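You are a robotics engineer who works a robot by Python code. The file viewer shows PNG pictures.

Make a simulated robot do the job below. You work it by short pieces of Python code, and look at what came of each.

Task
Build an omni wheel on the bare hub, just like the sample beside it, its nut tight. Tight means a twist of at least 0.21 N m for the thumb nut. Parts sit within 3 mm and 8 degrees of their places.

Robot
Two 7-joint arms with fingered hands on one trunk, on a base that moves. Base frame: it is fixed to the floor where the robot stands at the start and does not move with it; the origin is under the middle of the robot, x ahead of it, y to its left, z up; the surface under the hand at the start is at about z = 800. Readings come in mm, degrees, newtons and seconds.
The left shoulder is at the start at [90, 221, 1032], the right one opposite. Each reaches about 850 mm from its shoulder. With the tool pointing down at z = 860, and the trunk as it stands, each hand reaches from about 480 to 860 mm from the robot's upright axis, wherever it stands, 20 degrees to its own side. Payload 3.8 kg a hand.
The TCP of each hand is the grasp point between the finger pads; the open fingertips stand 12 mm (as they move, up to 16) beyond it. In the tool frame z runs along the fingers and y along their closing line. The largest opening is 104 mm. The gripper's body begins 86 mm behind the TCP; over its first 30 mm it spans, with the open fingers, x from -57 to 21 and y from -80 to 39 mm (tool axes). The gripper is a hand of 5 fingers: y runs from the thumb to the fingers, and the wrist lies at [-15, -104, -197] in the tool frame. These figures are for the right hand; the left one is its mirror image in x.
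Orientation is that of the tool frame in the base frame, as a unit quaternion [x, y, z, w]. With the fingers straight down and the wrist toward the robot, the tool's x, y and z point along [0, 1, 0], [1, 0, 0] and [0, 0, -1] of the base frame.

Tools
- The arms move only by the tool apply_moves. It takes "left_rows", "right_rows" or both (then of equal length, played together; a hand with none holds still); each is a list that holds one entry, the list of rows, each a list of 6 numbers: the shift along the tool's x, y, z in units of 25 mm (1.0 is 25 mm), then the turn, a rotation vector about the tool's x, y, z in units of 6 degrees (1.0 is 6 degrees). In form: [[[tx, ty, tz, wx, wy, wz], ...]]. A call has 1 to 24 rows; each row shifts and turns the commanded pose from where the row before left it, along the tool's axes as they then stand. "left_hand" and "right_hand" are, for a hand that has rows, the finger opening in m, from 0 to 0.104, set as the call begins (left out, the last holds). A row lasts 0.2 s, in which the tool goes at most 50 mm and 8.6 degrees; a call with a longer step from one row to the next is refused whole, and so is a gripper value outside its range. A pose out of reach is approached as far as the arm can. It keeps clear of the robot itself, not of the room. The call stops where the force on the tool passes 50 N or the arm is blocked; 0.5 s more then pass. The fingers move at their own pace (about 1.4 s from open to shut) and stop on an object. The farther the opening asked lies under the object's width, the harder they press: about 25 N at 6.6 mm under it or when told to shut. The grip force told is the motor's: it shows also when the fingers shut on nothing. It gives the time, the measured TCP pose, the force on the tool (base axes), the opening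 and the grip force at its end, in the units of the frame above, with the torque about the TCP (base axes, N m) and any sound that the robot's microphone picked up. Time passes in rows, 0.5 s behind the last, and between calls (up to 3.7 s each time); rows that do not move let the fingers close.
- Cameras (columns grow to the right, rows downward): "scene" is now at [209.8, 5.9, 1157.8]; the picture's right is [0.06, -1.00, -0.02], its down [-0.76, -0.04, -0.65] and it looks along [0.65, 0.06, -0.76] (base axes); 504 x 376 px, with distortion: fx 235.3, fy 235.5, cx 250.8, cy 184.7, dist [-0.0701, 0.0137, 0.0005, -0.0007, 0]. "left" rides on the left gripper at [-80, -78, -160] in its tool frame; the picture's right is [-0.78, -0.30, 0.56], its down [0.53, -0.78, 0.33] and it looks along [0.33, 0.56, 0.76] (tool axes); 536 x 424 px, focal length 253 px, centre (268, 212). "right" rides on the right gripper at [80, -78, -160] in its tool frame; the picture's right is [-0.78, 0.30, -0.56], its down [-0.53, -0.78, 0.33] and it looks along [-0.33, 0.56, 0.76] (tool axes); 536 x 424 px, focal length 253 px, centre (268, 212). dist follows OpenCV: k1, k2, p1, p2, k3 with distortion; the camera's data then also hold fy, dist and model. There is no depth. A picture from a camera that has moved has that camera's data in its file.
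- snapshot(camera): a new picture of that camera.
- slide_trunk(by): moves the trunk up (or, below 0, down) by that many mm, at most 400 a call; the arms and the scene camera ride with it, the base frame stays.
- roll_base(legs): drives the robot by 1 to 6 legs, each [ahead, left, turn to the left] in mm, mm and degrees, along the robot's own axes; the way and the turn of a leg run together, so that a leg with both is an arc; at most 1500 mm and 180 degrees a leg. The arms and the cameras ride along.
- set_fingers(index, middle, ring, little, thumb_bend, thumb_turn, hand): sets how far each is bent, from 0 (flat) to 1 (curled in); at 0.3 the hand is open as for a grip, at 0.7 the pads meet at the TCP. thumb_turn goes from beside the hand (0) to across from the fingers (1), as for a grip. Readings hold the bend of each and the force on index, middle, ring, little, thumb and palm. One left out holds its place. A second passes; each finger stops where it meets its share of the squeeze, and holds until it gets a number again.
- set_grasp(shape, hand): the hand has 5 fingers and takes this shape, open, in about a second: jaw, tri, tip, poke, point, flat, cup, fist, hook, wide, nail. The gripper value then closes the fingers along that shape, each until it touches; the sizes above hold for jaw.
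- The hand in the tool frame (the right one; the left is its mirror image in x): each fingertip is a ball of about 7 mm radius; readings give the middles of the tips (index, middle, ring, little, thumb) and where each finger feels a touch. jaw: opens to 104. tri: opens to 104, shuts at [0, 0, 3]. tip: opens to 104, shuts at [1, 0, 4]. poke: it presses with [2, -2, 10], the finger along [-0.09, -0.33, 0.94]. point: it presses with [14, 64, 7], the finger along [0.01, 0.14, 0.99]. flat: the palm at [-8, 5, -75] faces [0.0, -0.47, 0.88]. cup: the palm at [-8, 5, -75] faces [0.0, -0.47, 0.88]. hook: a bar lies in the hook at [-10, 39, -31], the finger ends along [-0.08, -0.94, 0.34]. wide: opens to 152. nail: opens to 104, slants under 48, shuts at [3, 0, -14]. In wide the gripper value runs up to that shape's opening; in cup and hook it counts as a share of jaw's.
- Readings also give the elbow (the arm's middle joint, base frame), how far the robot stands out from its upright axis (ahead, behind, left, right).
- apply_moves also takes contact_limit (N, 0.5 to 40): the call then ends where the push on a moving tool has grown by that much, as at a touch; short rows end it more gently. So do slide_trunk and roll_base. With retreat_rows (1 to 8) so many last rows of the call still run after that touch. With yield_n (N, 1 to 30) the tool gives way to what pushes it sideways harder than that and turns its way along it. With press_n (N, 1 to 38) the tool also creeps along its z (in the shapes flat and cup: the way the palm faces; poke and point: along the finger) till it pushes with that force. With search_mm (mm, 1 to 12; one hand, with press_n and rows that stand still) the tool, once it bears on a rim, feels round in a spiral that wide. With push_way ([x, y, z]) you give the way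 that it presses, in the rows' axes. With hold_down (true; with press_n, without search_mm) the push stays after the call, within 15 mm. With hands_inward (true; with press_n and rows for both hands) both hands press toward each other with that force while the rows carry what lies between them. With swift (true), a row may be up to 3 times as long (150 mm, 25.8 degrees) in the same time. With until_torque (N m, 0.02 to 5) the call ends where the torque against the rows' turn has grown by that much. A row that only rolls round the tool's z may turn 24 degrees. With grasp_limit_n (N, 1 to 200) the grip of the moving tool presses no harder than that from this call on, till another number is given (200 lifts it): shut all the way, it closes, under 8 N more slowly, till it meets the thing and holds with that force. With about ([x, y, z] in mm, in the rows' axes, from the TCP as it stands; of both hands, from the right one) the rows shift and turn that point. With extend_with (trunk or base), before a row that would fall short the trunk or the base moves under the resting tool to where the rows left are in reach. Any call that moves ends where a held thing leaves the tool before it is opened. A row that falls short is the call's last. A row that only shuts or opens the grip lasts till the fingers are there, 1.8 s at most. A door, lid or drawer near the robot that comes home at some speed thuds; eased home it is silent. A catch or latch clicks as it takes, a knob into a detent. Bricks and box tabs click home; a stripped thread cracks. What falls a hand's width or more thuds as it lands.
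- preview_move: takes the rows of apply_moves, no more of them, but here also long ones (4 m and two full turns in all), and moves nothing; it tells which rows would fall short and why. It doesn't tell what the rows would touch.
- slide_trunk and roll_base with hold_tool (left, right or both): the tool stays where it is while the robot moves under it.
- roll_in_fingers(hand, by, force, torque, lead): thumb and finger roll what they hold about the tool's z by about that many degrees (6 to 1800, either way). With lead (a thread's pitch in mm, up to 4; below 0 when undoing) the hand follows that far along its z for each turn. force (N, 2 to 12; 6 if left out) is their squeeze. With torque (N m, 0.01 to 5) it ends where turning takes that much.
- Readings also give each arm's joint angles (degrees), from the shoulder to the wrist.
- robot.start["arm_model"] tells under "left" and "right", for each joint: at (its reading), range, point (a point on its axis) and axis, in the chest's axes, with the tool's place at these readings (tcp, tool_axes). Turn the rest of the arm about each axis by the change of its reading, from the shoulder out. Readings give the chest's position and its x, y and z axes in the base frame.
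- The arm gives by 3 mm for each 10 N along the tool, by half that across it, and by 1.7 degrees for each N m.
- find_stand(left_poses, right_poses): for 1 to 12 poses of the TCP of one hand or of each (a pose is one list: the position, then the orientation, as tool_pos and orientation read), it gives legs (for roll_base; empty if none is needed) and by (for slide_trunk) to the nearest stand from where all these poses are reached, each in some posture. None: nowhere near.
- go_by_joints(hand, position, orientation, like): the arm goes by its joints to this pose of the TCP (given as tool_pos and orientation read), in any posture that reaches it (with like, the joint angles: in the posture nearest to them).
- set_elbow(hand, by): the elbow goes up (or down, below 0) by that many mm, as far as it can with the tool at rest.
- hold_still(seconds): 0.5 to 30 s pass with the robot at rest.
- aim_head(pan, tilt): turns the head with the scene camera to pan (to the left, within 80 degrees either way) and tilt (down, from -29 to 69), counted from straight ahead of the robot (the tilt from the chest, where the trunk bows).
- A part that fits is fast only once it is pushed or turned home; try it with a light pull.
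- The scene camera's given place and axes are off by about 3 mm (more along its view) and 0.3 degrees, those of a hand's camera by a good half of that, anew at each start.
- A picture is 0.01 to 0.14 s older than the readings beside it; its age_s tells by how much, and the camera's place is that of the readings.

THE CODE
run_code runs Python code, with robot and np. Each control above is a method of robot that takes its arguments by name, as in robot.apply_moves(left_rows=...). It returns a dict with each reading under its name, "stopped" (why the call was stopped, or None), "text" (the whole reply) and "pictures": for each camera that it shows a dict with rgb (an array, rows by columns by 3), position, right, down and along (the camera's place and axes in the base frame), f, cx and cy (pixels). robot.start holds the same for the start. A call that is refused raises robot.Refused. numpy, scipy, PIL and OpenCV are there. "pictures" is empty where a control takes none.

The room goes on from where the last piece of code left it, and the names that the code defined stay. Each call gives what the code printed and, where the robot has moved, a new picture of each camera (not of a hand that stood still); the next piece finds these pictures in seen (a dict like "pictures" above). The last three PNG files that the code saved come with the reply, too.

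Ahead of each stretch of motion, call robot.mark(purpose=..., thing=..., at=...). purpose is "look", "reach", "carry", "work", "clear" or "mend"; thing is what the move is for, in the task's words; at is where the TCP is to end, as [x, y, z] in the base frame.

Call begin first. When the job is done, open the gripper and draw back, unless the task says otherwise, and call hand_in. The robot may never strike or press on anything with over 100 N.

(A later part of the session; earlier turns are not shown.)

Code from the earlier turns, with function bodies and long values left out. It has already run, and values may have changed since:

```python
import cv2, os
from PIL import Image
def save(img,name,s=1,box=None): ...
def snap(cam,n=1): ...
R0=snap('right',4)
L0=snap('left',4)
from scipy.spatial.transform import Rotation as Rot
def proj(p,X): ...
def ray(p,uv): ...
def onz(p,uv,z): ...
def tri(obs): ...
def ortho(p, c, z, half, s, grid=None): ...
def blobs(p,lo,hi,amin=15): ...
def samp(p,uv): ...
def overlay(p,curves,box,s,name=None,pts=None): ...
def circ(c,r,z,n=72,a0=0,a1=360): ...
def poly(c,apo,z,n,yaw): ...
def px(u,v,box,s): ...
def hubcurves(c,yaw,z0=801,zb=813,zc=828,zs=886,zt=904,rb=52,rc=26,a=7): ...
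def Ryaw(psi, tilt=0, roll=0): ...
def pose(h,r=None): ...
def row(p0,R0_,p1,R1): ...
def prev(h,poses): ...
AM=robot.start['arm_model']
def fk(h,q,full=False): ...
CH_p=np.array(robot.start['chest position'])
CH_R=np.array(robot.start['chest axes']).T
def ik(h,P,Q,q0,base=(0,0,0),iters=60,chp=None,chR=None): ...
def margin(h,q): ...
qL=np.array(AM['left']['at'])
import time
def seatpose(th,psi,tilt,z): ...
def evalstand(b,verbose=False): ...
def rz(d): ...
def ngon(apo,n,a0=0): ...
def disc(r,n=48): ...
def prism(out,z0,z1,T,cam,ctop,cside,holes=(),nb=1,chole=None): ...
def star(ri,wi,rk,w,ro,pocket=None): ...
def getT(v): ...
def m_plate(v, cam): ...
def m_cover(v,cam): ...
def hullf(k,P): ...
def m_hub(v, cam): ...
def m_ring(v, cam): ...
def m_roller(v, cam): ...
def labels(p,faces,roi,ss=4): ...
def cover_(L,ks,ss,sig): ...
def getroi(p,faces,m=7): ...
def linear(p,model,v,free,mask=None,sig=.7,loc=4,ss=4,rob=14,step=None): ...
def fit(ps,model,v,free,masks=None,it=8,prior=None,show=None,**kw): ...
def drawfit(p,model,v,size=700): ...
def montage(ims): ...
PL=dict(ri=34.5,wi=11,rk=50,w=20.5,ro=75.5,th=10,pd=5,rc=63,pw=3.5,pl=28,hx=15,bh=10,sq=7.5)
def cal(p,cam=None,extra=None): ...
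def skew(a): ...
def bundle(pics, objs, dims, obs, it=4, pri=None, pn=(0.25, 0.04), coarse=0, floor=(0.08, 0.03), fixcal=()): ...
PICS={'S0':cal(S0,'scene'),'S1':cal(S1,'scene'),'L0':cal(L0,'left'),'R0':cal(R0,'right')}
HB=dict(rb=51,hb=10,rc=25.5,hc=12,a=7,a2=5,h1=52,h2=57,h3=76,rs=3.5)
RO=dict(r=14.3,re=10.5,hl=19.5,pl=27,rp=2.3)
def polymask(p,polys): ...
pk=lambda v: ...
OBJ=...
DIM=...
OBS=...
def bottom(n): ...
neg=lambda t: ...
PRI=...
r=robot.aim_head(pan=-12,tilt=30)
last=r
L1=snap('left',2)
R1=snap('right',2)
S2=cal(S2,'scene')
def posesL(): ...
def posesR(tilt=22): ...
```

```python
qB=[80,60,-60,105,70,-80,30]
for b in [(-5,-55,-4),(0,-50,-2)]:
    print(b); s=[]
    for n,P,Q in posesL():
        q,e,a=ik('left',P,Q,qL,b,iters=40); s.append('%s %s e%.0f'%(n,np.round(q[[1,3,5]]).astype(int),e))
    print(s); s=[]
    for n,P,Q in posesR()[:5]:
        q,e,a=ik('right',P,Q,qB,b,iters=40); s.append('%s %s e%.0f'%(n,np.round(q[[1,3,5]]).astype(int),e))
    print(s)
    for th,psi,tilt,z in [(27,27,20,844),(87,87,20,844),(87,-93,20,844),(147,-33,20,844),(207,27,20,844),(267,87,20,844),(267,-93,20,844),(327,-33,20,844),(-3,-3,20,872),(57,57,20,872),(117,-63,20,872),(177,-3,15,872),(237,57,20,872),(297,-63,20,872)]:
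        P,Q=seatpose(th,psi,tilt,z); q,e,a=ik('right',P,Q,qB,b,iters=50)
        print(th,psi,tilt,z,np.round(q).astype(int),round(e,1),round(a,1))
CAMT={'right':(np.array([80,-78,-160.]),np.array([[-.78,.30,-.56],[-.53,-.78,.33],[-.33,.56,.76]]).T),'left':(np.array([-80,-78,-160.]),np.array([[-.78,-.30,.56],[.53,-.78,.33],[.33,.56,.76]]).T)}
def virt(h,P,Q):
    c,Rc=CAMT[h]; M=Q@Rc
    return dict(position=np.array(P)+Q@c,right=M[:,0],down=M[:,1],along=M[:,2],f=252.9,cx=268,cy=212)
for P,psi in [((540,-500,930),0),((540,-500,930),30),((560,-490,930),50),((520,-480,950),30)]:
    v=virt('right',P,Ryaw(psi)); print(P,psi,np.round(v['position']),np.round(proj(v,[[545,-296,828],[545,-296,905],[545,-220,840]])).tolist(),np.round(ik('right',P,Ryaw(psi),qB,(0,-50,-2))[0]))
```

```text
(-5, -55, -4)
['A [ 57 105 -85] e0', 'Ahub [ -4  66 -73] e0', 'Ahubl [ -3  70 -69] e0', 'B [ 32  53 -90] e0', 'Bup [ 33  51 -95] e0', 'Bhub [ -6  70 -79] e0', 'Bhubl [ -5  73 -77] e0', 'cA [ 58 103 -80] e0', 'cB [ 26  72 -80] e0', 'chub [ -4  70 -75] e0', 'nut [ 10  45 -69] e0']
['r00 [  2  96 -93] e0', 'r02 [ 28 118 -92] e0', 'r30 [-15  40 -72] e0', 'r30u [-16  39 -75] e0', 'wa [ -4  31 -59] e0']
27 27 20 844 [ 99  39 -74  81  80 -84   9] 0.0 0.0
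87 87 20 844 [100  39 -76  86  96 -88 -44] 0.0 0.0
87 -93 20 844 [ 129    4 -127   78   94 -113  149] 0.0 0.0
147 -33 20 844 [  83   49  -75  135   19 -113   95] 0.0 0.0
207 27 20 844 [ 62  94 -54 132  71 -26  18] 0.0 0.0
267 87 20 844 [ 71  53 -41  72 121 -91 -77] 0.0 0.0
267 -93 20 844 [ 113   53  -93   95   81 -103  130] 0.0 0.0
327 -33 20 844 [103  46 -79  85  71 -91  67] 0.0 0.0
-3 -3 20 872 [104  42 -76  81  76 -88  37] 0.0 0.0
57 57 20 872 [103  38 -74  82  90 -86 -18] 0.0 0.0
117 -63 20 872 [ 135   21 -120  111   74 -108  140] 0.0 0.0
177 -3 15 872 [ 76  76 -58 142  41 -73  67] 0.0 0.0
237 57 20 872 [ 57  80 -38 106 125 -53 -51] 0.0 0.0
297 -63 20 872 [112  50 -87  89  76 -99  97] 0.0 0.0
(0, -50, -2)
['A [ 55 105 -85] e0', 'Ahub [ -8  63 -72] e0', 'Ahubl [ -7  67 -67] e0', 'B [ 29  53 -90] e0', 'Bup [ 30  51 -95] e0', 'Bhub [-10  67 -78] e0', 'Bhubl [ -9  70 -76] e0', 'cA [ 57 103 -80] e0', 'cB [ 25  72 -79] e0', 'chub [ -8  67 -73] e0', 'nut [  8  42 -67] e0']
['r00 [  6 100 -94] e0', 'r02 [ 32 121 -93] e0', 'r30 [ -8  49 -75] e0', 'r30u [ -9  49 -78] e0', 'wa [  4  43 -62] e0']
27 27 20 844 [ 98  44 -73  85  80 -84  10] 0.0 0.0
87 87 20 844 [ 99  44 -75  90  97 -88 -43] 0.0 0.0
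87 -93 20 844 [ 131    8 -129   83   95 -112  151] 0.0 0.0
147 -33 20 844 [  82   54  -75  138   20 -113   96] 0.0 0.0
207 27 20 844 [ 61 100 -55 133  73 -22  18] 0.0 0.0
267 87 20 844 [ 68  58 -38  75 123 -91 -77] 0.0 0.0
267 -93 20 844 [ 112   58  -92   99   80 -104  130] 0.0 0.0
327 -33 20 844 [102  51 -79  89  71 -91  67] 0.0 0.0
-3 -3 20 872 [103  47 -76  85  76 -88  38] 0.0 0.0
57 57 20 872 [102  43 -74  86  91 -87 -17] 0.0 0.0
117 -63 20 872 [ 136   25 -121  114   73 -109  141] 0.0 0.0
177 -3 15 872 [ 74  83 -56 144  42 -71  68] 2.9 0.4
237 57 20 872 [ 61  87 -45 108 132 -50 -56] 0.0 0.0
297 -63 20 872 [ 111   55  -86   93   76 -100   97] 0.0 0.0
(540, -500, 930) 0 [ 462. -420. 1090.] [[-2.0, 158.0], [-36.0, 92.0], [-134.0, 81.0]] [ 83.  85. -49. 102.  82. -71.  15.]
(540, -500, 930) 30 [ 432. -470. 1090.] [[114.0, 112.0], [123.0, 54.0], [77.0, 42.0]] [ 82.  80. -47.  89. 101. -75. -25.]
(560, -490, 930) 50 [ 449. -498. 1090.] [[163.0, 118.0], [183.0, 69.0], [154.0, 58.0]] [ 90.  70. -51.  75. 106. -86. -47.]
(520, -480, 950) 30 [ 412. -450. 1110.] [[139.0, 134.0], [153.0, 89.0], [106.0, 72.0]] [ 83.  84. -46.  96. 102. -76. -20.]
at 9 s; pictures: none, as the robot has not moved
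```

```python
lib3=r'''
from scipy.spatial.transform import Slerp
CS={'left':[],'right':[]}
def note_cam(h,r,p):
    P,Q=pose(h,r); Rc=np.stack([p['right'],p['down'],p['along']],1)
    CS[h].append(np.r_[Q.T@(p['position']-P),Rot.from_matrix(Q.T@Rc).as_quat()])
def tool(h,p=None):
    if p is None: p=robot.snapshot(camera=h)['pictures'][h]
    p=p.get('raw',p); c,Rm=CAMT[h]; Rc=Rot.from_matrix(np.stack([p['right'],p['down'],p['along']],1)).as_matrix()
    Q=Rc@Rm.T; return p['position']-Q@c,Q
def ypr(Q):
    M=Q@np.diag([1,1,1.]); psi=np.degrees(np.arctan2(-Q[0,0],Q[1,0])); D=Ryaw(psi).T@Q
    e=Rot.from_matrix(D).as_rotvec(); return np.round([psi,-np.degrees(e[0]),np.degrees(e[1])],2)
def mkrows(start,wps,vmax=42,wmax=7.8,blend=35,n=None,ramp=(.35,.7)):
    W=[start]+[(np.array(p,float),q) for p,q in wps]
    sl=Slerp(np.arange(len(W)),Rot.from_matrix([w[1] for w in W])); X=np.array([np.r_[w[0],i] for i,w in enumerate(W)])
    pts=[X[0]]
    for i in range(1,len(X)-1):
        la=np.linalg.norm(X[i,:3]-X[i-1,:3])+1e-6; lb=np.linalg.norm(X[i+1,:3]-X[i,:3])+1e-6
        bl=blend[i-1] if hasattr(blend,'__len__') else blend
        a=X[i]+(X[i-1]-X[i])*min(.5,bl/la); b=X[i]+(X[i+1]-X[i])*min(.5,bl/lb)
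        pts+=list(np.linspace(pts[-1],a,20)[1:]); pts+=[(1-t)**2*a+2*t*(1-t)*X[i]+t*t*b for t in np.linspace(0,1,20)[1:]]
    pts+=list(np.linspace(pts[-1],X[-1],20)[1:]); pts=np.array(pts); pts[:,3]=np.clip(pts[:,3],0,len(W)-1)
    Rs=sl(pts[:,3]); ds=np.maximum(np.linalg.norm(np.diff(pts[:,:3],axis=0),axis=1)/vmax,np.degrees((Rs[:-1].inv()*Rs[1:]).magnitude())/wmax)+1e-9
    s=np.r_[0,np.cumsum(ds)]
    def wts(n):
        w=np.ones(n)
        for i,r in enumerate(ramp):
            if i<n: w[i]=min(w[i],r); w[n-1-i]=min(w[n-1-i],r)
        return w
    k=1
    while wts(k).sum()<s[-1]: k+=1
    k=max(k,n or 0); w=wts(k); u=np.cumsum(w)/w.sum()*s[-1]
    Y=np.stack([np.interp(u,s,pts[:,j]) for j in range(4)],1); rows=[]; p,R=start
    for y in Y:
        Q=sl(min(y[3],len(W)-1)).as_matrix(); rows.append([float(v) for v in row(p,R,y[:3],Q)]); p,R=y[:3],Q
    return rows
PIC={}
def after(r,hs,quiet=False):
    global last
    last=r
    for h in hs:
        p=r['pictures'].get(h) or robot.snapshot(camera=h)['pictures'][h]
        note_cam(h,r,p); PIC[h]=cal(p,h); P,Q=tool(h,p)
        if not quiet: print(h,'t',r['t'],'P',np.round(P,1),'ypr',ypr(Q),'F',r[h+'_force'],'gap',r[h+'_finger_gap'],'grip',r[h+'_grasp_force'],'q',np.round(r[h+'_joint angles']).astype(int).tolist())
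    if r['stopped']: print('STOPPED',r['stopped'])
    ex={k:v for k,v in r.items() if k not in robot.start}
    if ex: print('  +',ex)
    return r
def go(h,wps,hand=None,vmax=42,wmax=7.8,blend=35,n=None,ramp=(.35,.7),still=0,check=True,start=None,**kw):
    rows=mkrows(start or tool(h),wps,vmax,wmax,blend,n,ramp)+[[0.]*6]*still
    assert len(rows)<=24,len(rows)
    if check:
        pv=robot.preview_move(**{h+'_rows':[rows]})
        assert 'every row is in reach' in pv['text'],pv['text']
    a={h+'_rows':[rows]}; a.update(kw)
    if hand is not None: a[h+'_hand']=float(hand)/1000
    return after(robot.apply_moves(**a),[h])
def go2(wl,wr,hl=None,hr=None,bl=35,br=35,delay=(0,0),**kw):
    sl_,sr_=tool('left'),tool('right'); n=max(len(mkrows(sl_,wl,blend=bl))+delay[0],len(mkrows(sr_,wr,blend=br))+delay[1]); assert n<=24,n
    a=dict(left_rows=[[[0.]*6]*delay[0]+mkrows(sl_,wl,blend=bl,n=n-delay[0])],right_rows=[[[0.]*6]*delay[1]+mkrows(sr_,wr,blend=br,n=n-delay[1])])
    pv=robot.preview_move(**a); assert 'every row is in reach' in pv['text'],pv['text']
    if hl is not None: a['left_hand']=hl/1000
    if hr is not None: a['right_hand']=hr/1000
    a.update(kw); return after(robot.apply_moves(**a),['left','right'])
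def look(h,n=2):
    PIC[h]=cal(snap(h,n),h); return PIC[h]
'''
open('lib3.py','w').write(lib3); exec(lib3)
for h,p in (('left',L0),('right',R0)):
    Rc=Rot.from_matrix(np.stack([p['right'],p['down'],p['along']],1)).as_matrix()
    Q=CH_R@np.array(AM[h]['tool_axes']).T; Q=Rot.from_matrix(Q).as_matrix(); P=CH_p+CH_R@np.array(AM[h]['tcp'])
    print(h,np.round(Q.T@(p['position']-P),2),np.round(Q.T@Rc,4).T.tolist())
    # nominal: looks at a point ahead of the TCP
    CAMT[h]=(CAMT[h][0],Q.T@Rc)
robot.mark(purpose="reach", thing="first blue plate", at=[742.6,331,828])
r=robot.roll_base(legs=[[-5,-55,-4]]); after(r,['left','right']); print(r['robot x, y, heading'],r['chest position'],r['stands out'])
r=robot.set_grasp(shape='tri',hand='left'); print(r['left_fingertips'])
robot.mark(purpose="clear", thing="right hand, out of the way beside the hub", at=[520,-480,950])
qp=ik('right',(520,-480,950),Ryaw(30),qB,(-5,-55,-4))[0]; print(qp)
try:
    r=robot.go_by_joints(hand='right',position=[520,-480,950],orientation=Rot.from_matrix(Ryaw(30)).as_quat().tolist(),like=qp.tolist()); after(r,['right'])
except robot.Refused as e: print('refused',e)
```

```text
left [ -79.06  -77.88 -159.45] [[-0.7754, -0.2965, 0.5575], [0.5356, -0.7765, 0.3319], [0.3346, 0.556, 0.7609]]
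right [  80.04  -77.8  -160.15] [[-0.7758, 0.2957, -0.5574], [-0.535, -0.7766, 0.3327], [-0.3345, 0.5563, 0.7607]]
left t 11.0 P [ 533.8  188.6 1088.3] ypr [-3.94 -0.07 -0.02] F [1.2, -0.2, 0.1] gap 97.6 grip 0.0 q [96, 52, -29, 106, 67, -115, 34]
right t 11.0 P [ 448.1 -254.6 1112.8] ypr [-3.92 -0.24  0.06] F [-0.6, -0.2, 0.1] gap 104.0 grip 0.1 q [117, 47, -50, 113, -99, 115, -122]
[-9.4, -56.9, -3.9] [44.6, -59.6, 1043.4] [590.0, 328.0, 523.0, 496.0]
[[-7.8, 57.0, 3.4], [9.4, 54.7, 3.9], [24.7, -6.9, -55.1], [35.5, -7.3, -61.6], [-0.2, -60.4, 2.2]]
[ 86.10716235  78.25165445 -47.72837099  94.13078245  99.5911631
 -77.56343775 -19.02355175]
right t 17.9 P [ 521.  -479.5  950.7] ypr [ 2.997e+01 -8.000e-02  1.000e-02] F [-0.1, -0.7, -0.1] gap 104.0 grip 0.0 q [84, 77, -45, 94, 98, -78, -19]
at 18 s; pictures: scene, right, left
```

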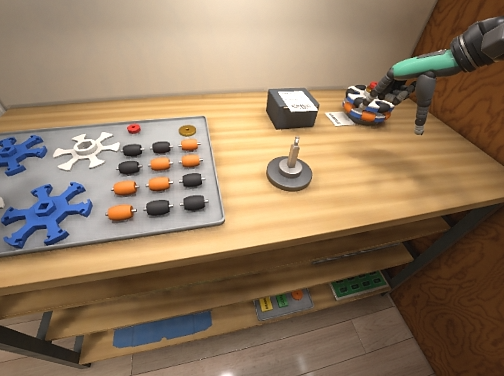

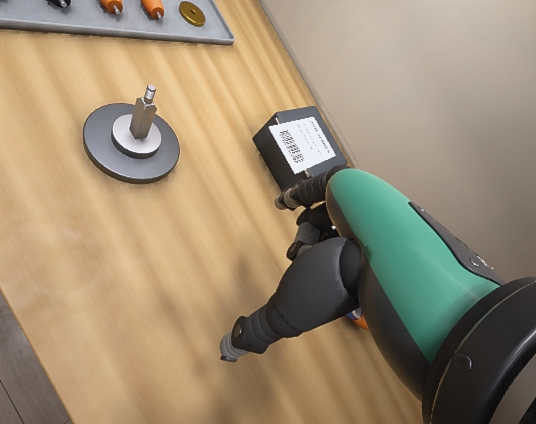

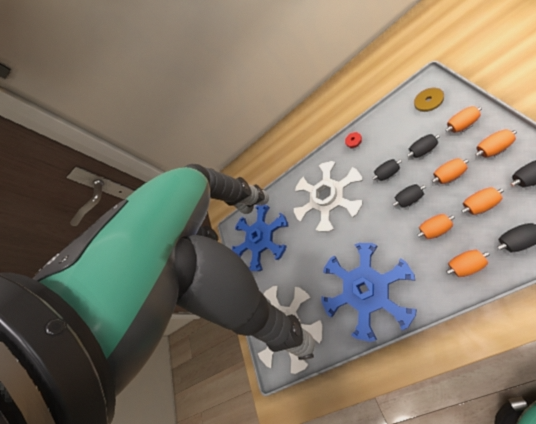

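```python
PICS['R1']=look('right',3); PICS['L1']=look('left',3); PICS['S2']=S2; PICS['S3']=cal(snap('scene',3),'scene')
robot.mark(purpose="reach", thing="first blue plate", at=[742.6,331,828])
r=go('left',[((742.6,331,905),Ryaw(57.7)),((742.6,331,860),Ryaw(57.7))],hand=44,blend=25)
print(r['left_fingertips'],r['left_tool_pos'],r['chest position'])
PICS['L2']=look('left',3)
Image.fromarray(drawfit(PICS['L2'],m_plate,dict(PL,**OBJ['pB']['v']),900)).save('a.png')
Image.fromarray(drawfit(PICS['R1'],m_hub,dict(HB,**OBJ['hub']['v']),900)).save('b.png')
```

```text
left t 20.7 P [743.7 332.5 861.7] ypr [57.62  0.06 -0.31] F [-0.1, -0.1, 0.7] gap 44.0 grip 0.0 q [94, 37, -56, 52, 31, -89, 67]
  + {"left joints allow a turn about the tool's z of": [90.0, -20.0]}
[[-8.4, 28.8, 3.6], [9.2, 28.7, 4.3], [24.7, -6.9, -55.1], [36.6, -8.5, -62.3], [0.0, -30.3, 3.1]] [743.8, 330.6, 861.5] [43.7, -59.5, 1043.9]
at 21 s; pictures: scene, left, a.png, b.png
```

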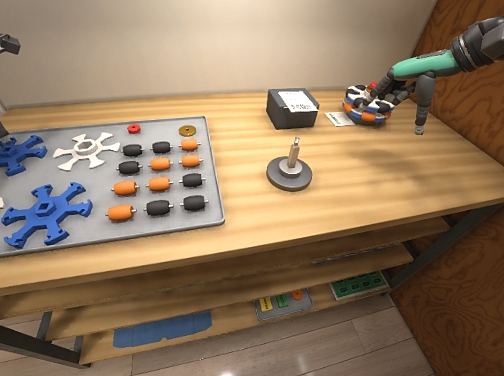

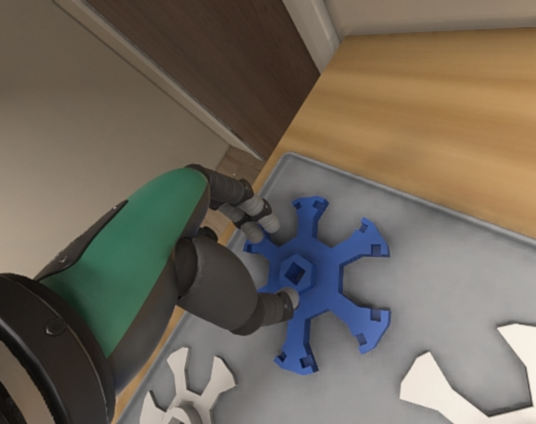

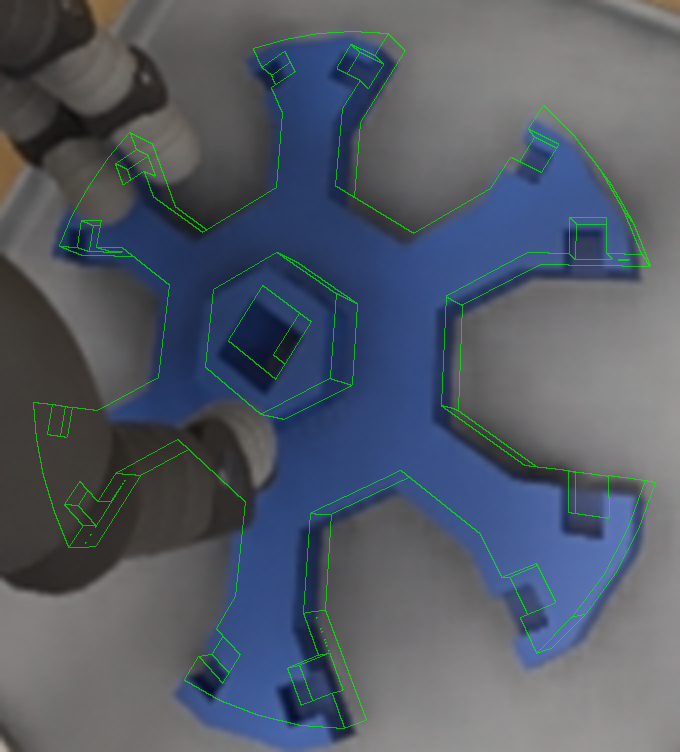

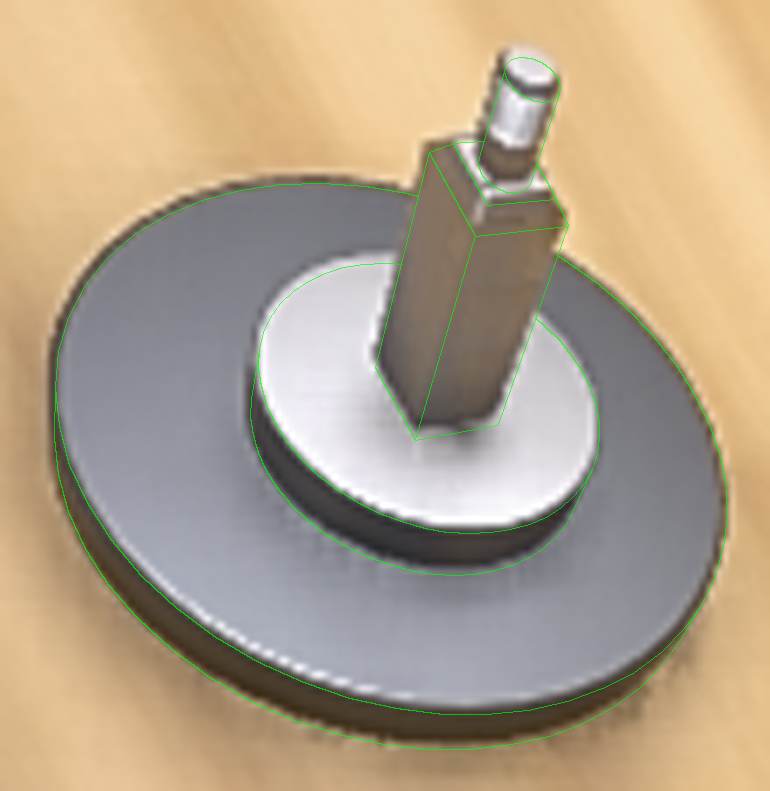

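```python
mL2=polymask(L0,[[(0,424),(0,250),(190,160),(245,178),(268,198),(283,228),(275,238),(262,247),(245,243),(236,252),(262,286),(292,284),(303,298),(294,321),(250,340),(180,312),(120,390),(110,424)]])
mL1=polymask(L0,[[(0,424),(0,230),(170,160),(215,160),(272,186),(272,204),(250,216),(215,215),(225,240),(262,285),(300,312),(318,345),(314,362),(290,424)]])
OBS+=[('L1',o,mL1) for o in 'pA pB cB wa nut r00 r10 r21 r31'.split()]+[('L2','pB',mL2),('R1','hub',None),('R1','wa',None)]
OBS+=[('S2',o,None) for o in 'pA pB cB hub r02 r32'.split()]+[('S3',o,None) for o in 'pA cB hub r02 r32'.split()]
DIM['RO']=(RO,'r re hl'.split()); RO.update(rp=2.2,pl=27)
DIM['HB']=(HB,'rb rc hb hc a a2 h1 h2 h3 rs'.split())
t0=time.time()
bundle(PICS,OBJ,DIM,OBS,it=7,pri=PRI,coarse=3,pn=(.5,.08)); print(time.time()-t0)
for h in CS: print(h,np.round(np.array(CS[h])[:,:3],1).tolist())
```

```text
last step 0.34 err {'L0:pA': 6.5, 'L0:pB': 5.9, 'L0:cA': 6.9, 'L0:cB': 7.0, 'L0:wa': 7.3, 'L0:nut': 11.2, 'L0:r30': 12.6, 'L0:r20': 11.4, 'L0:r31': 13.5, 'S0:pA': 10.7, 'S0:pB': 9.6, 'S0:cA': 11.1, 'S0:cB': 12.3, 'S0:hub': 12.6, 'S0:wa': 15.6, 'S0:nut': 13.3, 'S0:r00': 17.9, 'S0:r02': 17.4, 'S0:r30': 18.2, 'S0:r32': 20.4, 'S0:r11': 19.6, 'R0:cB': 12.0, 'R0:hub': 12.5, 'R0:wa': 11.7, 'R0:nut': 13.1, 'R0:r00': 16.4, 'R0:r01': 16.0, 'R0:r02': 16.4, 'R0:r10': 16.2, 'R0:r11': 14.9, 'R0:r12': 15.1, 'R0:r20': 17.6, 'R0:r21': 16.1, 'R0:r22': 15.5, 'R0:r30': 16.8, 'R0:r31': 16.6, 'R0:r32': 16.2, 'S1:hub': 12.0, 'S1:wa': 15.6, 'S1:r02': 16.1, 'S1:r01': 16.9, 'S1:r12': 17.7, 'S1:r22': 19.6, 'S1:r32': 19.8, 'S1:r21': 21.6, 'S1:r31': 20.1, 'S1:r11': 19.0, 'L1:pA': 6.1, 'L1:pB': 5.5, 'L1:cB': 6.6, 'L1:wa': 7.0, 'L1:nut': 9.1, 'L1:r00': 14.9, 'L1:r10': 14.7, 'L1:r21': 15.5, 'L1:r31': 12.1, 'L2:pB': 7.4, 'R1:hub':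 13.8, 'R1:wa': 13.2, 'S2:pA': 10.6, 'S2:pB': 9.3, 'S2:cB': 12.4, 'S2:hub': 12.6, 'S2:r02': 16.2, 'S2:r32': 21.4, 'S3:pA': 10.2, 'S3:cB': 12.3, 'S3:hub': 12.5, 'S3:r02': 19.0, 'S3:r32': 19.6}
scene [ 2.51  1.36 -7.62 -0.01  0.12 -0.07] [0.79 1.   1.07 0.08 0.09 0.09]
left [ 1.21 -2.53 -0.75 -0.32  0.26 -0.15] [0.77 0.65 0.95 0.06 0.06 0.07]
right [-0.37  1.55  1.64 -0.26  0.16 -0.1 ] [0.9  0.76 1.08 0.07 0.07 0.08]
{'S0': [-0.12, 0.53, -0.62, -0.03, -0.06, -0.03], 'S1': [0.11, -1.15, 0.29, -0.05, 0.07, 0.09], 'L0': [-0.2, -0.28, -0.58, -0.02, 0.04, 0.02], 'R0': [0.39, -0.39, -0.29, 0.08, 0.01, -0.04], 'R1': [-0.43, 0.52, 0.35, -0.12, 0.02, 0.02], 'L1': [-0.29, 0.35, -0.35, 0.04, -0.05, 0.01], 'S2': [0.33, 0.43, -0.11, 0.03, -0.03, -0.04], 'S3': [-0.04, 0.35, 0.13, 0.05, 0.05, -0.04], 'L2': [0.6, -0.3, 0.9, -0.07, 0.05, -0.05]}
pA x=537.91(0.55) y=187.36(0.54) z=813.45(1.10) yaw=-4.46(0.07)
pB x=741.74(0.56) y=328.41(0.57) z=813.02(1.11) yaw=-2.37(0.08)
cA x=552.03(0.56) y=352.14(0.55) z=805.98(1.11) yaw=29.16(0.08)
cB x=727.31(0.56) y=154.70(0.57) z=806.11(1.10) yaw=-2.36(0.07)
hub x=544.27(0.82) y=-299.45(0.55) z=828.93(1.11) yaw=-2.57(0.16)
wa x=761.37(0.70) y=-90.55(0.59) z=808.76(1.11)
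nut x=791.67(0.65) y=47.90(0.61) z=813.62(1.14)
r00 x=500.48(0.61) y=50.43(0.56) z=816.81(1.12) yaw=-2.53(0.53)
r01 x=497.12(0.65) y=-15.80(0.57) z=816.84(1.12) yaw=-2.89(0.51)
r02 x=493.81(0.69) y=-82.12(0.56) z=816.77(1.11) yaw=-2.14(0.43)
r10 x=562.67(0.62) y=47.84(0.57) z=816.88(1.12) yaw=-1.73(0.64)
r11 x=559.60(0.68) y=-18.43(0.59) z=816.91(1.12) yaw=-1.87(0.78)
r12 x=556.37(0.70) y=-84.72(0.57) z=816.88(1.12) yaw=-3.17(0.81)
r20 x=624.69(0.61) y=45.77(0.56) z=816.80(1.11) yaw=-0.89(0.31)
r21 x=622.22(0.68) y=-20.90(0.59) z=816.93(1.12) yaw=-0.74(0.79)
r22 x=618.78(0.77) y=-87.14(0.63) z=816.92(1.12) yaw=0.56(1.05)
r30 x=686.75(0.63) y=43.21(0.58) z=816.69(1.12) yaw=-0.47(0.38)
r31 x=684.11(0.65) y=-23.17(0.57) z=816.70(1.11) yaw=-1.14(0.36)
r32 x=679.62(0.79) y=-89.77(0.63) z=816.81(1.12) yaw=-0.12(0.91)
PL th=11.13 bh=11.11 pd=6.14 ro=75.04 w=20.56 hx=15.07 sq=7.40 rc=62.77
CV th=3.66 br=24.15 bh=13.45 ro=75.47 w=20.05 hx=15.41
HB rb=51.51 rc=25.58 hb=14.58 hc=13.97 a=6.87 a2=4.47 h1=54.25 h2=56.81 h3=75.95 rs=3.45
WA r=22.73 th=6.10
NU r=15.52 th=10.94
RO r=14.61 re=10.58 hl=19.03
54.51342749595642
left [[-81.2, -77.4, -158.8], [-78.9, -76.0, -160.5]]
right [[78.9, -77.3, -161.3], [79.5, -77.1, -161.9]]
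at 21 s; pictures: none, as the robot has not moved
```

```python
def ballcurve(p,C,r):
    d=C-p['position'];d/=np.linalg.norm(d);u=np.cross(d,[0.3,0.2,1]);u/=np.linalg.norm(u);w=np.cross(d,u);a=np.linspace(0,2*np.pi,40)
    return C+r*(np.outer(np.cos(a),u)+np.outer(np.sin(a),w))
def showtips(h,p,tips,box,s,name,r=7):
    p=cal(p,h); P,Q=tool(h,p)
    return overlay(p,[ballcurve(p,P+Q@np.array(t),r) for t in tips],box,s,name)
tp=[[-8.4,28.8,3.8],[9.2,28.7,4.3],[0,-29.8,3.1]]
showtips('left',PICS['L2'],tp,(210,180,330,330),7,'a.png')
p=cal(PICS['L2']); v=fit(p,m_plate,dict(PL,**OBJ['pB']['v']),'x y z yaw rx ry',mL2,it=5); print(v['_txt'])
showtips('right',PICS['R1'],[[0.3,58.5,2],[-0.2,-59.5,2.4]],(200,160,380,380),4,'b.png')
```

```text
x=741.10(0.03) y=327.86(0.03) z=815.17(0.07) yaw=-2.29(0.03) rx=0.30(0.09) ry=0.18(0.07) err [6.6] last 0.10
at 21 s; pictures: a.png, b.png
```

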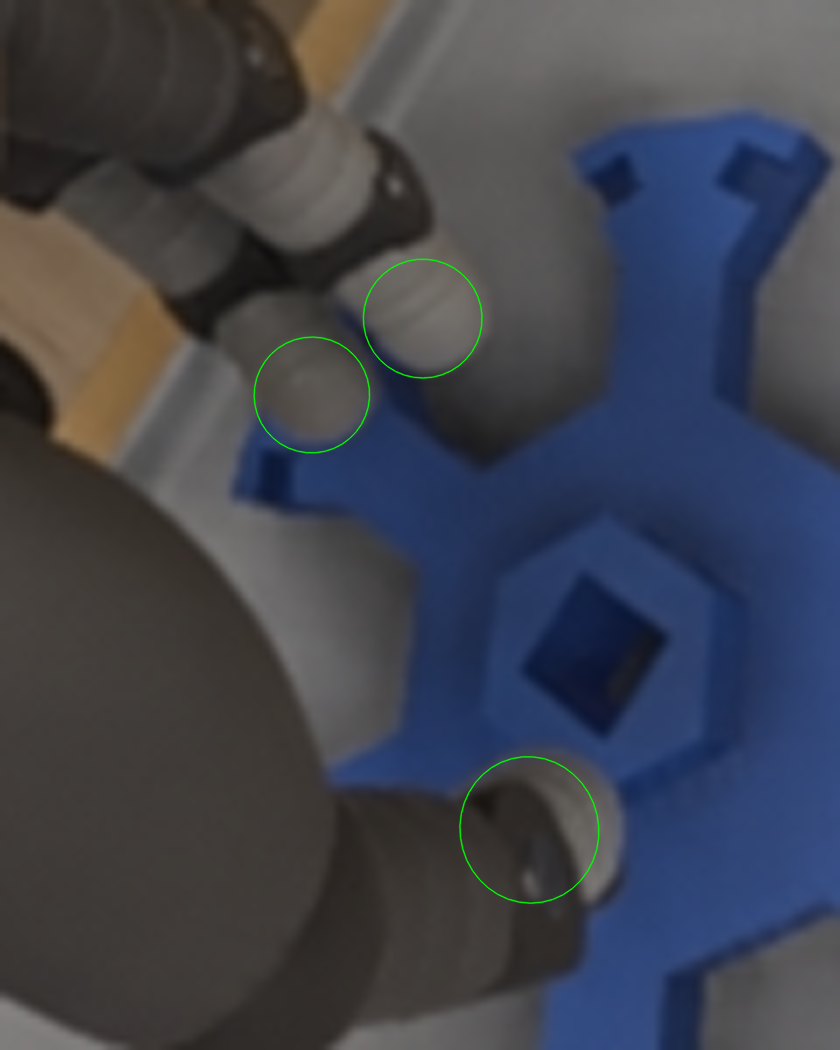

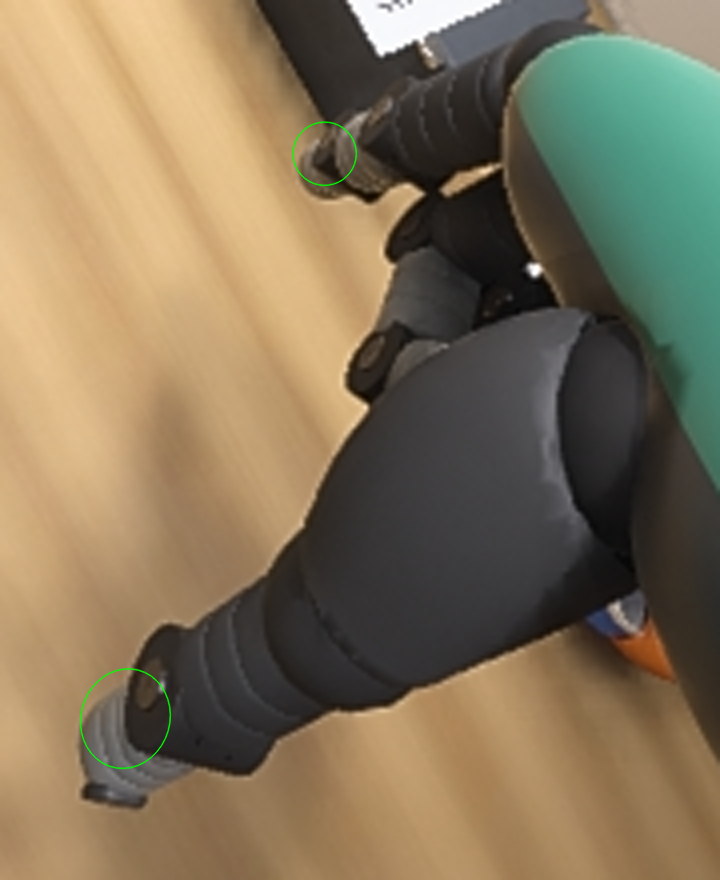

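```python
lib4=r'''
def runrows(h,poses,hand=None,still=0,start=None,**kw):
    p,R=start or tool(h); rows=[]
    for q,Q in poses:
        q=np.array(q,float); rows.append([float(v) for v in row(p,R,q,Q)]); p,R=q,Q
    a={h+'_rows':[rows+[[0.]*6]*still]}; a.update(kw)
    if hand is not None: a[h+'_hand']=float(hand)/1000
    return after(robot.apply_moves(**a),[h])
def down(h,xy,Q,zfast,zend,slow=1.,fast=5.,**kw):
    P,Q0=tool(h); n1=max(1,int(np.ceil((P[2]-zfast)/fast))); n2=int(np.ceil((zfast-zend)/slow)) if zend<zfast else 0
    sl=Slerp([0,1],Rot.from_matrix([Q0,Q])); ps=[]
    for i in range(1,n1+1):
        t=min(1,i/max(1,n1*.6)); ps.append((np.r_[P[:2]+(np.array(xy)-P[:2])*t,P[2]+(zfast-P[2])*i/n1],sl(t).as_matrix()))
    ps+=[(np.r_[xy,zfast+(zend-zfast)*i/n2],Q) for i in range(1,n2+1)]
    return runrows(h,ps,start=(P,Q0),**kw)
def grip(h,w,n=1,**kw):
    a={h+'_rows':[[[0.]*6]*n],h+'_hand':w/1000}; a.update(kw); r=after(robot.apply_moves(**a),[h])
    print('  tips',r[h+'_fingertips'][0],r[h+'_fingertips'][1],r[h+'_fingertips'][4],'ff',r[h+'_finger forces']); return r
'''
open('lib4.py','w').write(lib4); exec(lib4)
r=down('left',(741.3,327.8),Ryaw(57.7),829,822,contact_limit=2.5)
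print(r['left_tool_pos'],r['left_finger forces'],r['left_fingertips'])
PICS['L3']=look('left',2)
v=fit(PICS['L3'],m_plate,dict(PL,**OBJ['pB']['v']),'x y z yaw',mL2,it=6,show='a.png'); print(v['_txt'])
```

```text
left t 23.3 P [741.4 326.8 827.1] ypr [57.67 -0.11  0.12] F [0.1, -0.4, 1.1] gap 44.0 grip 0.1 q [90, 37, -56, 53, 30, -88, 69]
STOPPED stopped in row 11 (left hand): the force on the tool changed by as much as was asked; the commanded pose now lies on the row's line, as far along as the tool got
  + {'left_touch': [[-13.4, 30.3, 12.1], None, None, None, None], "left joints allow a turn about the tool's z of": [90.0, -20.0], 'stopped in row 11 (left hand)': "the force on the tool changed by as much as was asked; the commanded pose now lies on the row's line, as far along as the tool got"}
[739.5, 325.0, 827.4] [1.1, 0.2, 0.1, 0.0, 0.1, 0.0] [[-8.9, 28.4, 4.5], [9.2, 28.7, 4.3], [24.7, -6.9, -55.1], [36.6, -8.5, -62.3], [0.0, -30.3, 3.1]]
x=742.21(0.02) y=327.45(0.03) z=814.83(0.05) yaw=-2.33(0.02) err [6.7] last 0.03
at 23 s; pictures: scene, left, a.png
```

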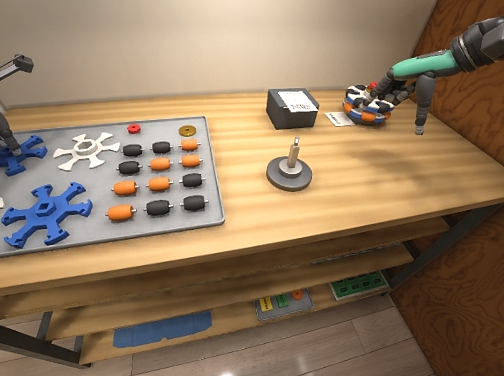

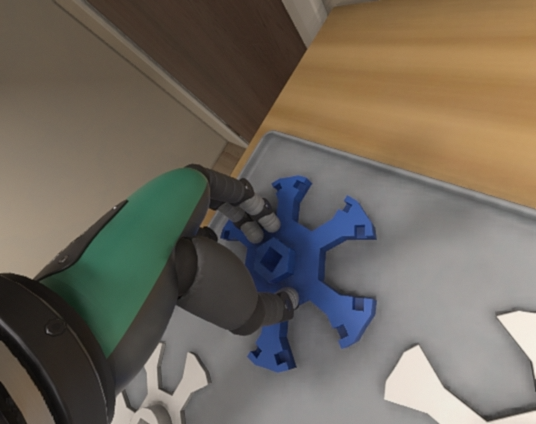

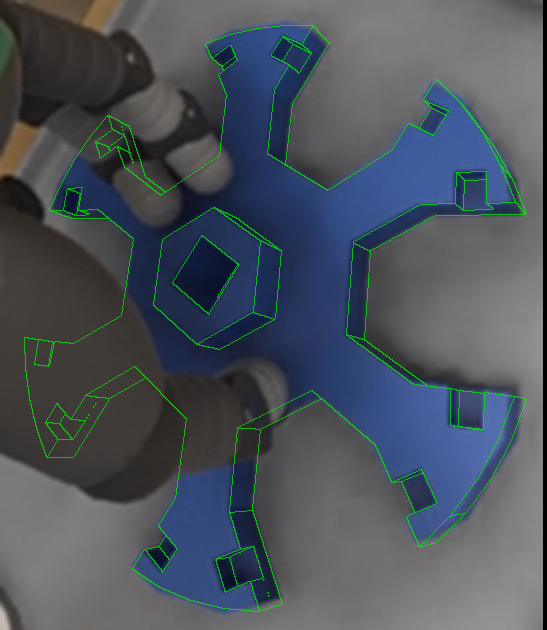

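```python
r=after(robot.apply_moves(left_rows=[[[0,0,-0.6/25,0,0,0],[0.]*6,[0.]*6,[0.]*6]],left_hand=0.015,grasp_limit_n=18),['left'])
print(r['left_fingertips'],r['left_finger forces'],r.get('left_touch'))
def inhand(h,model,dims,v0,free='x y z yaw rx ry',mask=None,it=8,show=None,n=2,p=None,**kw):
    # part frame given in a frame at the TCP: x = tool y, y = tool x, z = -tool z
    p=cal(p) if p is not None else look(h,n); P,Q=tool(h,p); Hm=Q@np.array([[0,1,0],[1,0,0],[0,0,-1.]])
    q=dict(p); q['position']=Hm.T@(p['position']-P)
    for k in ('right','down','along'): q[k]=Hm.T@p[k]
    v=fit(q,model,dict(dims,**v0),free,mask,it=it,show=show,**kw); print('  in hand:',v['_txt']); v['_q']=q; return v
mLh=polymask(L0,[[(0,424),(0,250),(190,160),(245,178),(268,198),(285,232),(278,246),(262,256),(245,250),(240,258),(262,280),(290,274),(302,288),(294,314),(250,338),(180,312),(120,390),(110,424)]])
v=inhand('left',m_plate,PL,dict(x=0.5,y=0,z=-12.8,yaw=0),mask=mLh,show='a.png')
```

```text
left t 25.0 P [740.7 327.  827.5] ypr [57.63 -0.21  0.14] F [0.5, 0.1, -0.6] gap 23.5 grip 12.3 q [90, 37, -56, 54, 30, -88, 69]
  + {'left_mean force': [0.28, -0.22, 0.02], 'left_touch': [[-7.5, 13.5, 4.3], [9.0, 15.1, 3.9], None, None, [0.9, -15.4, 3.5]], 'right_mean force': [-0.23, 0.04, -0.21], "left joints allow a turn about the tool's z of": [90.0, -20.0]}
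[[-8.3, 18.9, 4.1], [10.0, 18.5, 4.2], [24.5, -6.8, -64.1], [36.4, -7.5, -69.1], [0.1, -20.9, 2.5]] [6.5, 5.6, 0.0, 0.0, 12.1, 0.0] [[-7.5, 13.5, 4.3], [9.0, 15.1, 3.9], None, None, [0.9, -15.4, 3.5]]
  in hand: x=-0.79(0.03) y=-0.35(0.03) z=-12.38(0.06) yaw=2.29(0.03) rx=-0.02(0.08) ry=0.04(0.07) err [7.3] last 0.11
at 25 s; pictures: scene, left, a.png
```

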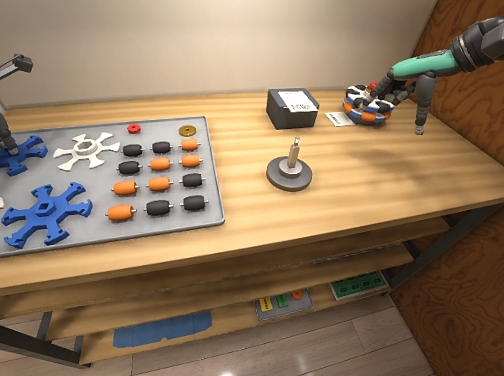

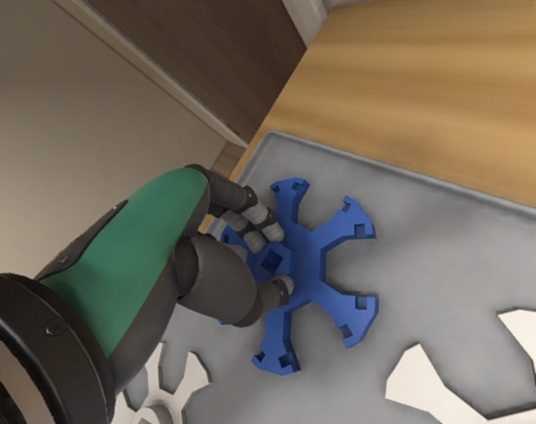

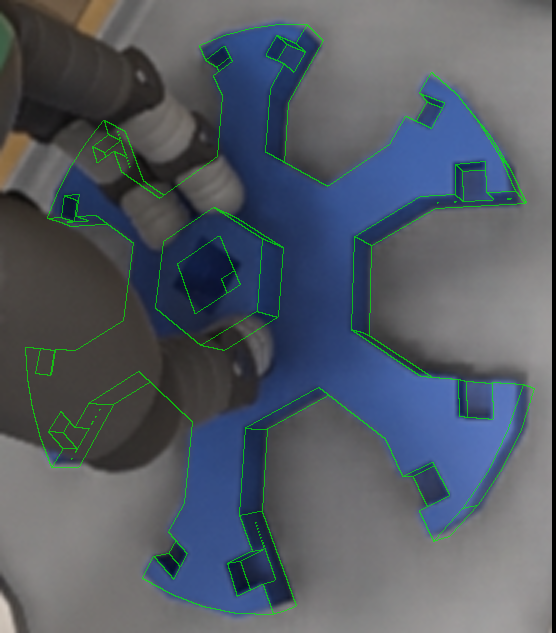

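```python
H=OBJ['hub']['v']; psi=-34.9
robot.mark(purpose="carry", thing="first blue plate", at=[544.5,-299.5,853])
P,Q=tool('left')
r=go('left',[((P[0],P[1],895),Q),((560,-250,950),Ryaw(psi)),((545.1,-299.6,938),Ryaw(psi))],blend=[45,30],vmax=45)
print(r['left_finger forces'])
v=inhand('left',m_plate,PL,dict(x=-0.8,y=-0.35,z=-12.4,yaw=-57.7),mask=mLh,show='a.png'); vh=v
PICS['R2']=look('right',3); PICS['L4']=PIC['left']
save(PICS['R2']['rgb'],'b.png',4,(50,0,270,200))
```

```text
left t 29.3 P [ 546.4 -299.9  936.6] ypr [-34.82  -0.38   0.04] F [-0.3, 0.2, -1.3] gap 23.1 grip 18.2 q [107, -7, -72, 68, 59, -79, 42]
  + {'left_touch': [[-5.7, 15.2, 3.8], [8.8, 13.7, 4.2], None, None, [-0.3, -14.7, 1.6]], "left joints allow a turn about the tool's z of": [70.0, -40.0]}
[7.4, 9.9, 0.1, 0.1, 16.6, 0.0]
  in hand: x=-0.27(0.03) y=-0.03(0.03) z=-11.74(0.05) yaw=-55.34(0.03) rx=0.21(0.08) ry=1.02(0.06) err [10.5] last 0.01
at 29 s; pictures: scene, left, a.png, b.png
```

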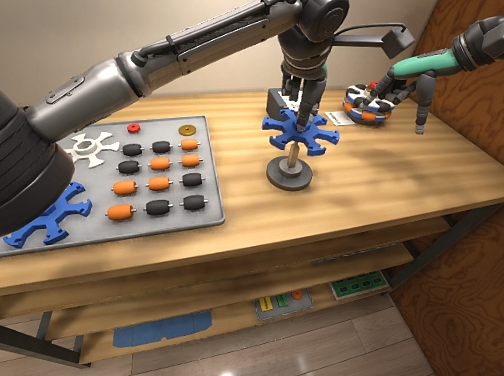

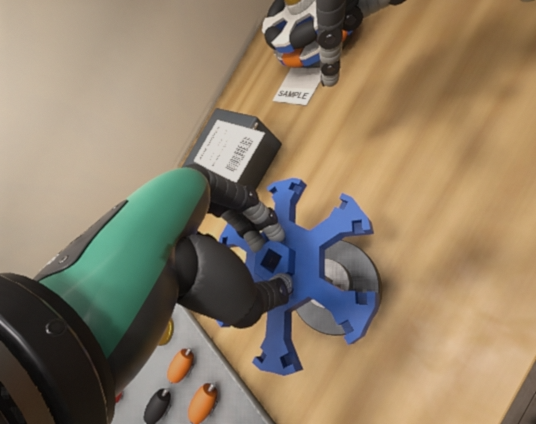

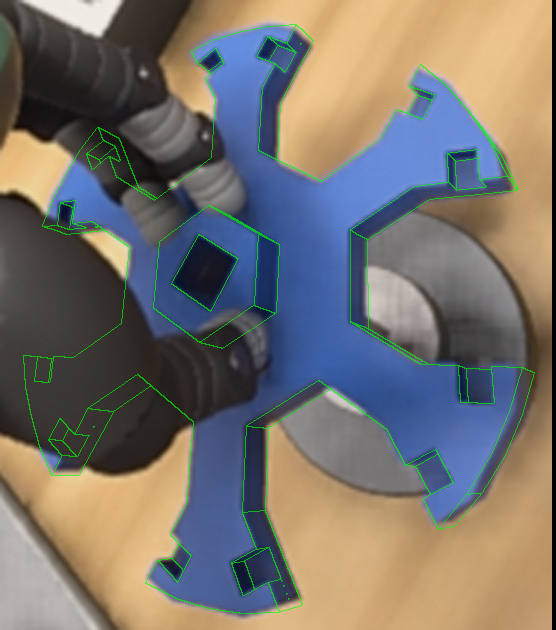

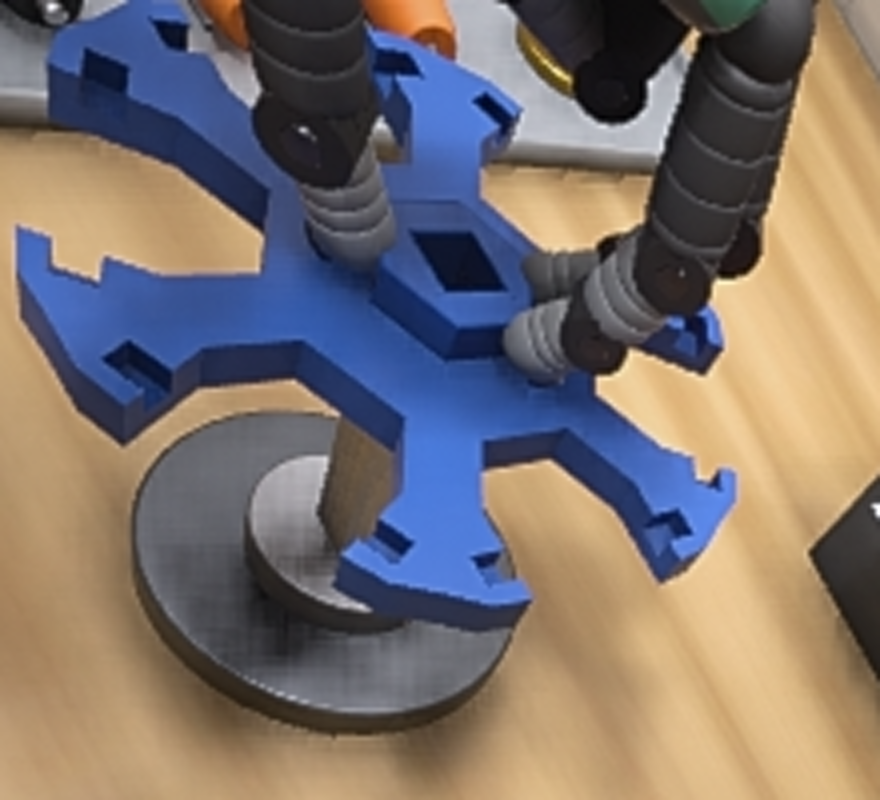

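```python
def partmask(p,model,v,grow=3):
    H_,W_=p['rgb'].shape[:2]; L=labels(p,model(v,p['position']),(0,0,W_,H_),1)
    return 1-cv2.dilate((L>0).astype(np.uint8),np.ones((2*grow+1,)*2,np.uint8))
def toworld(h,v,p=None):
    P,Q=tool(h,p or PIC[h]); Hm=Q@np.array([[0,1,0],[1,0,0],[0,0,-1.]]); R,t=getT(v); R=Hm@R; t=P+Hm@t
    yaw=np.degrees(np.arctan2(R[1,0],R[0,0])); e=np.degrees(Rot.from_matrix(R@rz(-yaw)).as_rotvec())
    return dict(x=t[0],y=t[1],z=t[2],yaw=yaw,rx=e[0],ry=e[1])
w=toworld('left',vh,PICS['L4']); print(w)
mR2=polymask(R0,[[(108,0),(148,0),(146,40),(152,62),(140,70),(124,64),(110,35)],[(175,0),(260,0),(246,70),(222,82),(205,96),(184,98),(174,84),(180,62),(208,55),(215,32),(195,34)]])
pR=fit(PICS['R2'],m_plate,dict(PL,**w),'x y z yaw rx ry',mR2,it=9,show='a.png'); print('R plate',pR['_txt'])
hR=fit(PICS['R1'],m_hub,dict(HB,**H),'x y z yaw',it=6); print('R1 hub',hR['_txt'])
hR2=fit(PICS['R2'],m_hub,dict(HB,**H),'x y z',partmask(PICS['R2'],m_plate,pR),it=6); print('R2 hub',hR2['_txt'])
hL=fit(PICS['L4'],m_hub,dict(HB,**H),'x y z',partmask(PICS['L4'],m_plate,dict(PL,**w))*mLh,it=9,show='b.png'); print('L hub',hL['_txt'])
print(PICS['R1']['position'],PICS['R2']['position'])
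```

```text
{'x': np.float64(546.0999680175469), 'y': np.float64(-299.67848747405014), 'z': np.float64(924.9019004866598), 'yaw': np.float64(-90.16845624612799), 'rx': np.float64(1.007268703131866), 'ry': np.float64(1.005704176776947)}
R plate x=548.44(0.06) y=-301.14(0.07) z=924.51(0.09) yaw=-90.35(0.04) rx=0.93(0.05) ry=0.86(0.06) err [12.5] last 0.07
R1 hub x=544.33(0.09) y=-295.74(0.10) z=829.88(0.19) yaw=-1.96(0.24) err [13.7] last 0.09
R2 hub x=544.77(0.10) y=-298.61(0.16) z=830.48(0.28) err [10.6] last 0.03
L hub x=542.19(0.12) y=-295.44(0.08) z=830.33(0.28) err [9.7] last 0.20
[ 413.68753214 -447.8946946  1108.49215477] [ 414.19514586 -450.14889603 1108.93377625]
at 29 s; pictures: a.png, b.png
```

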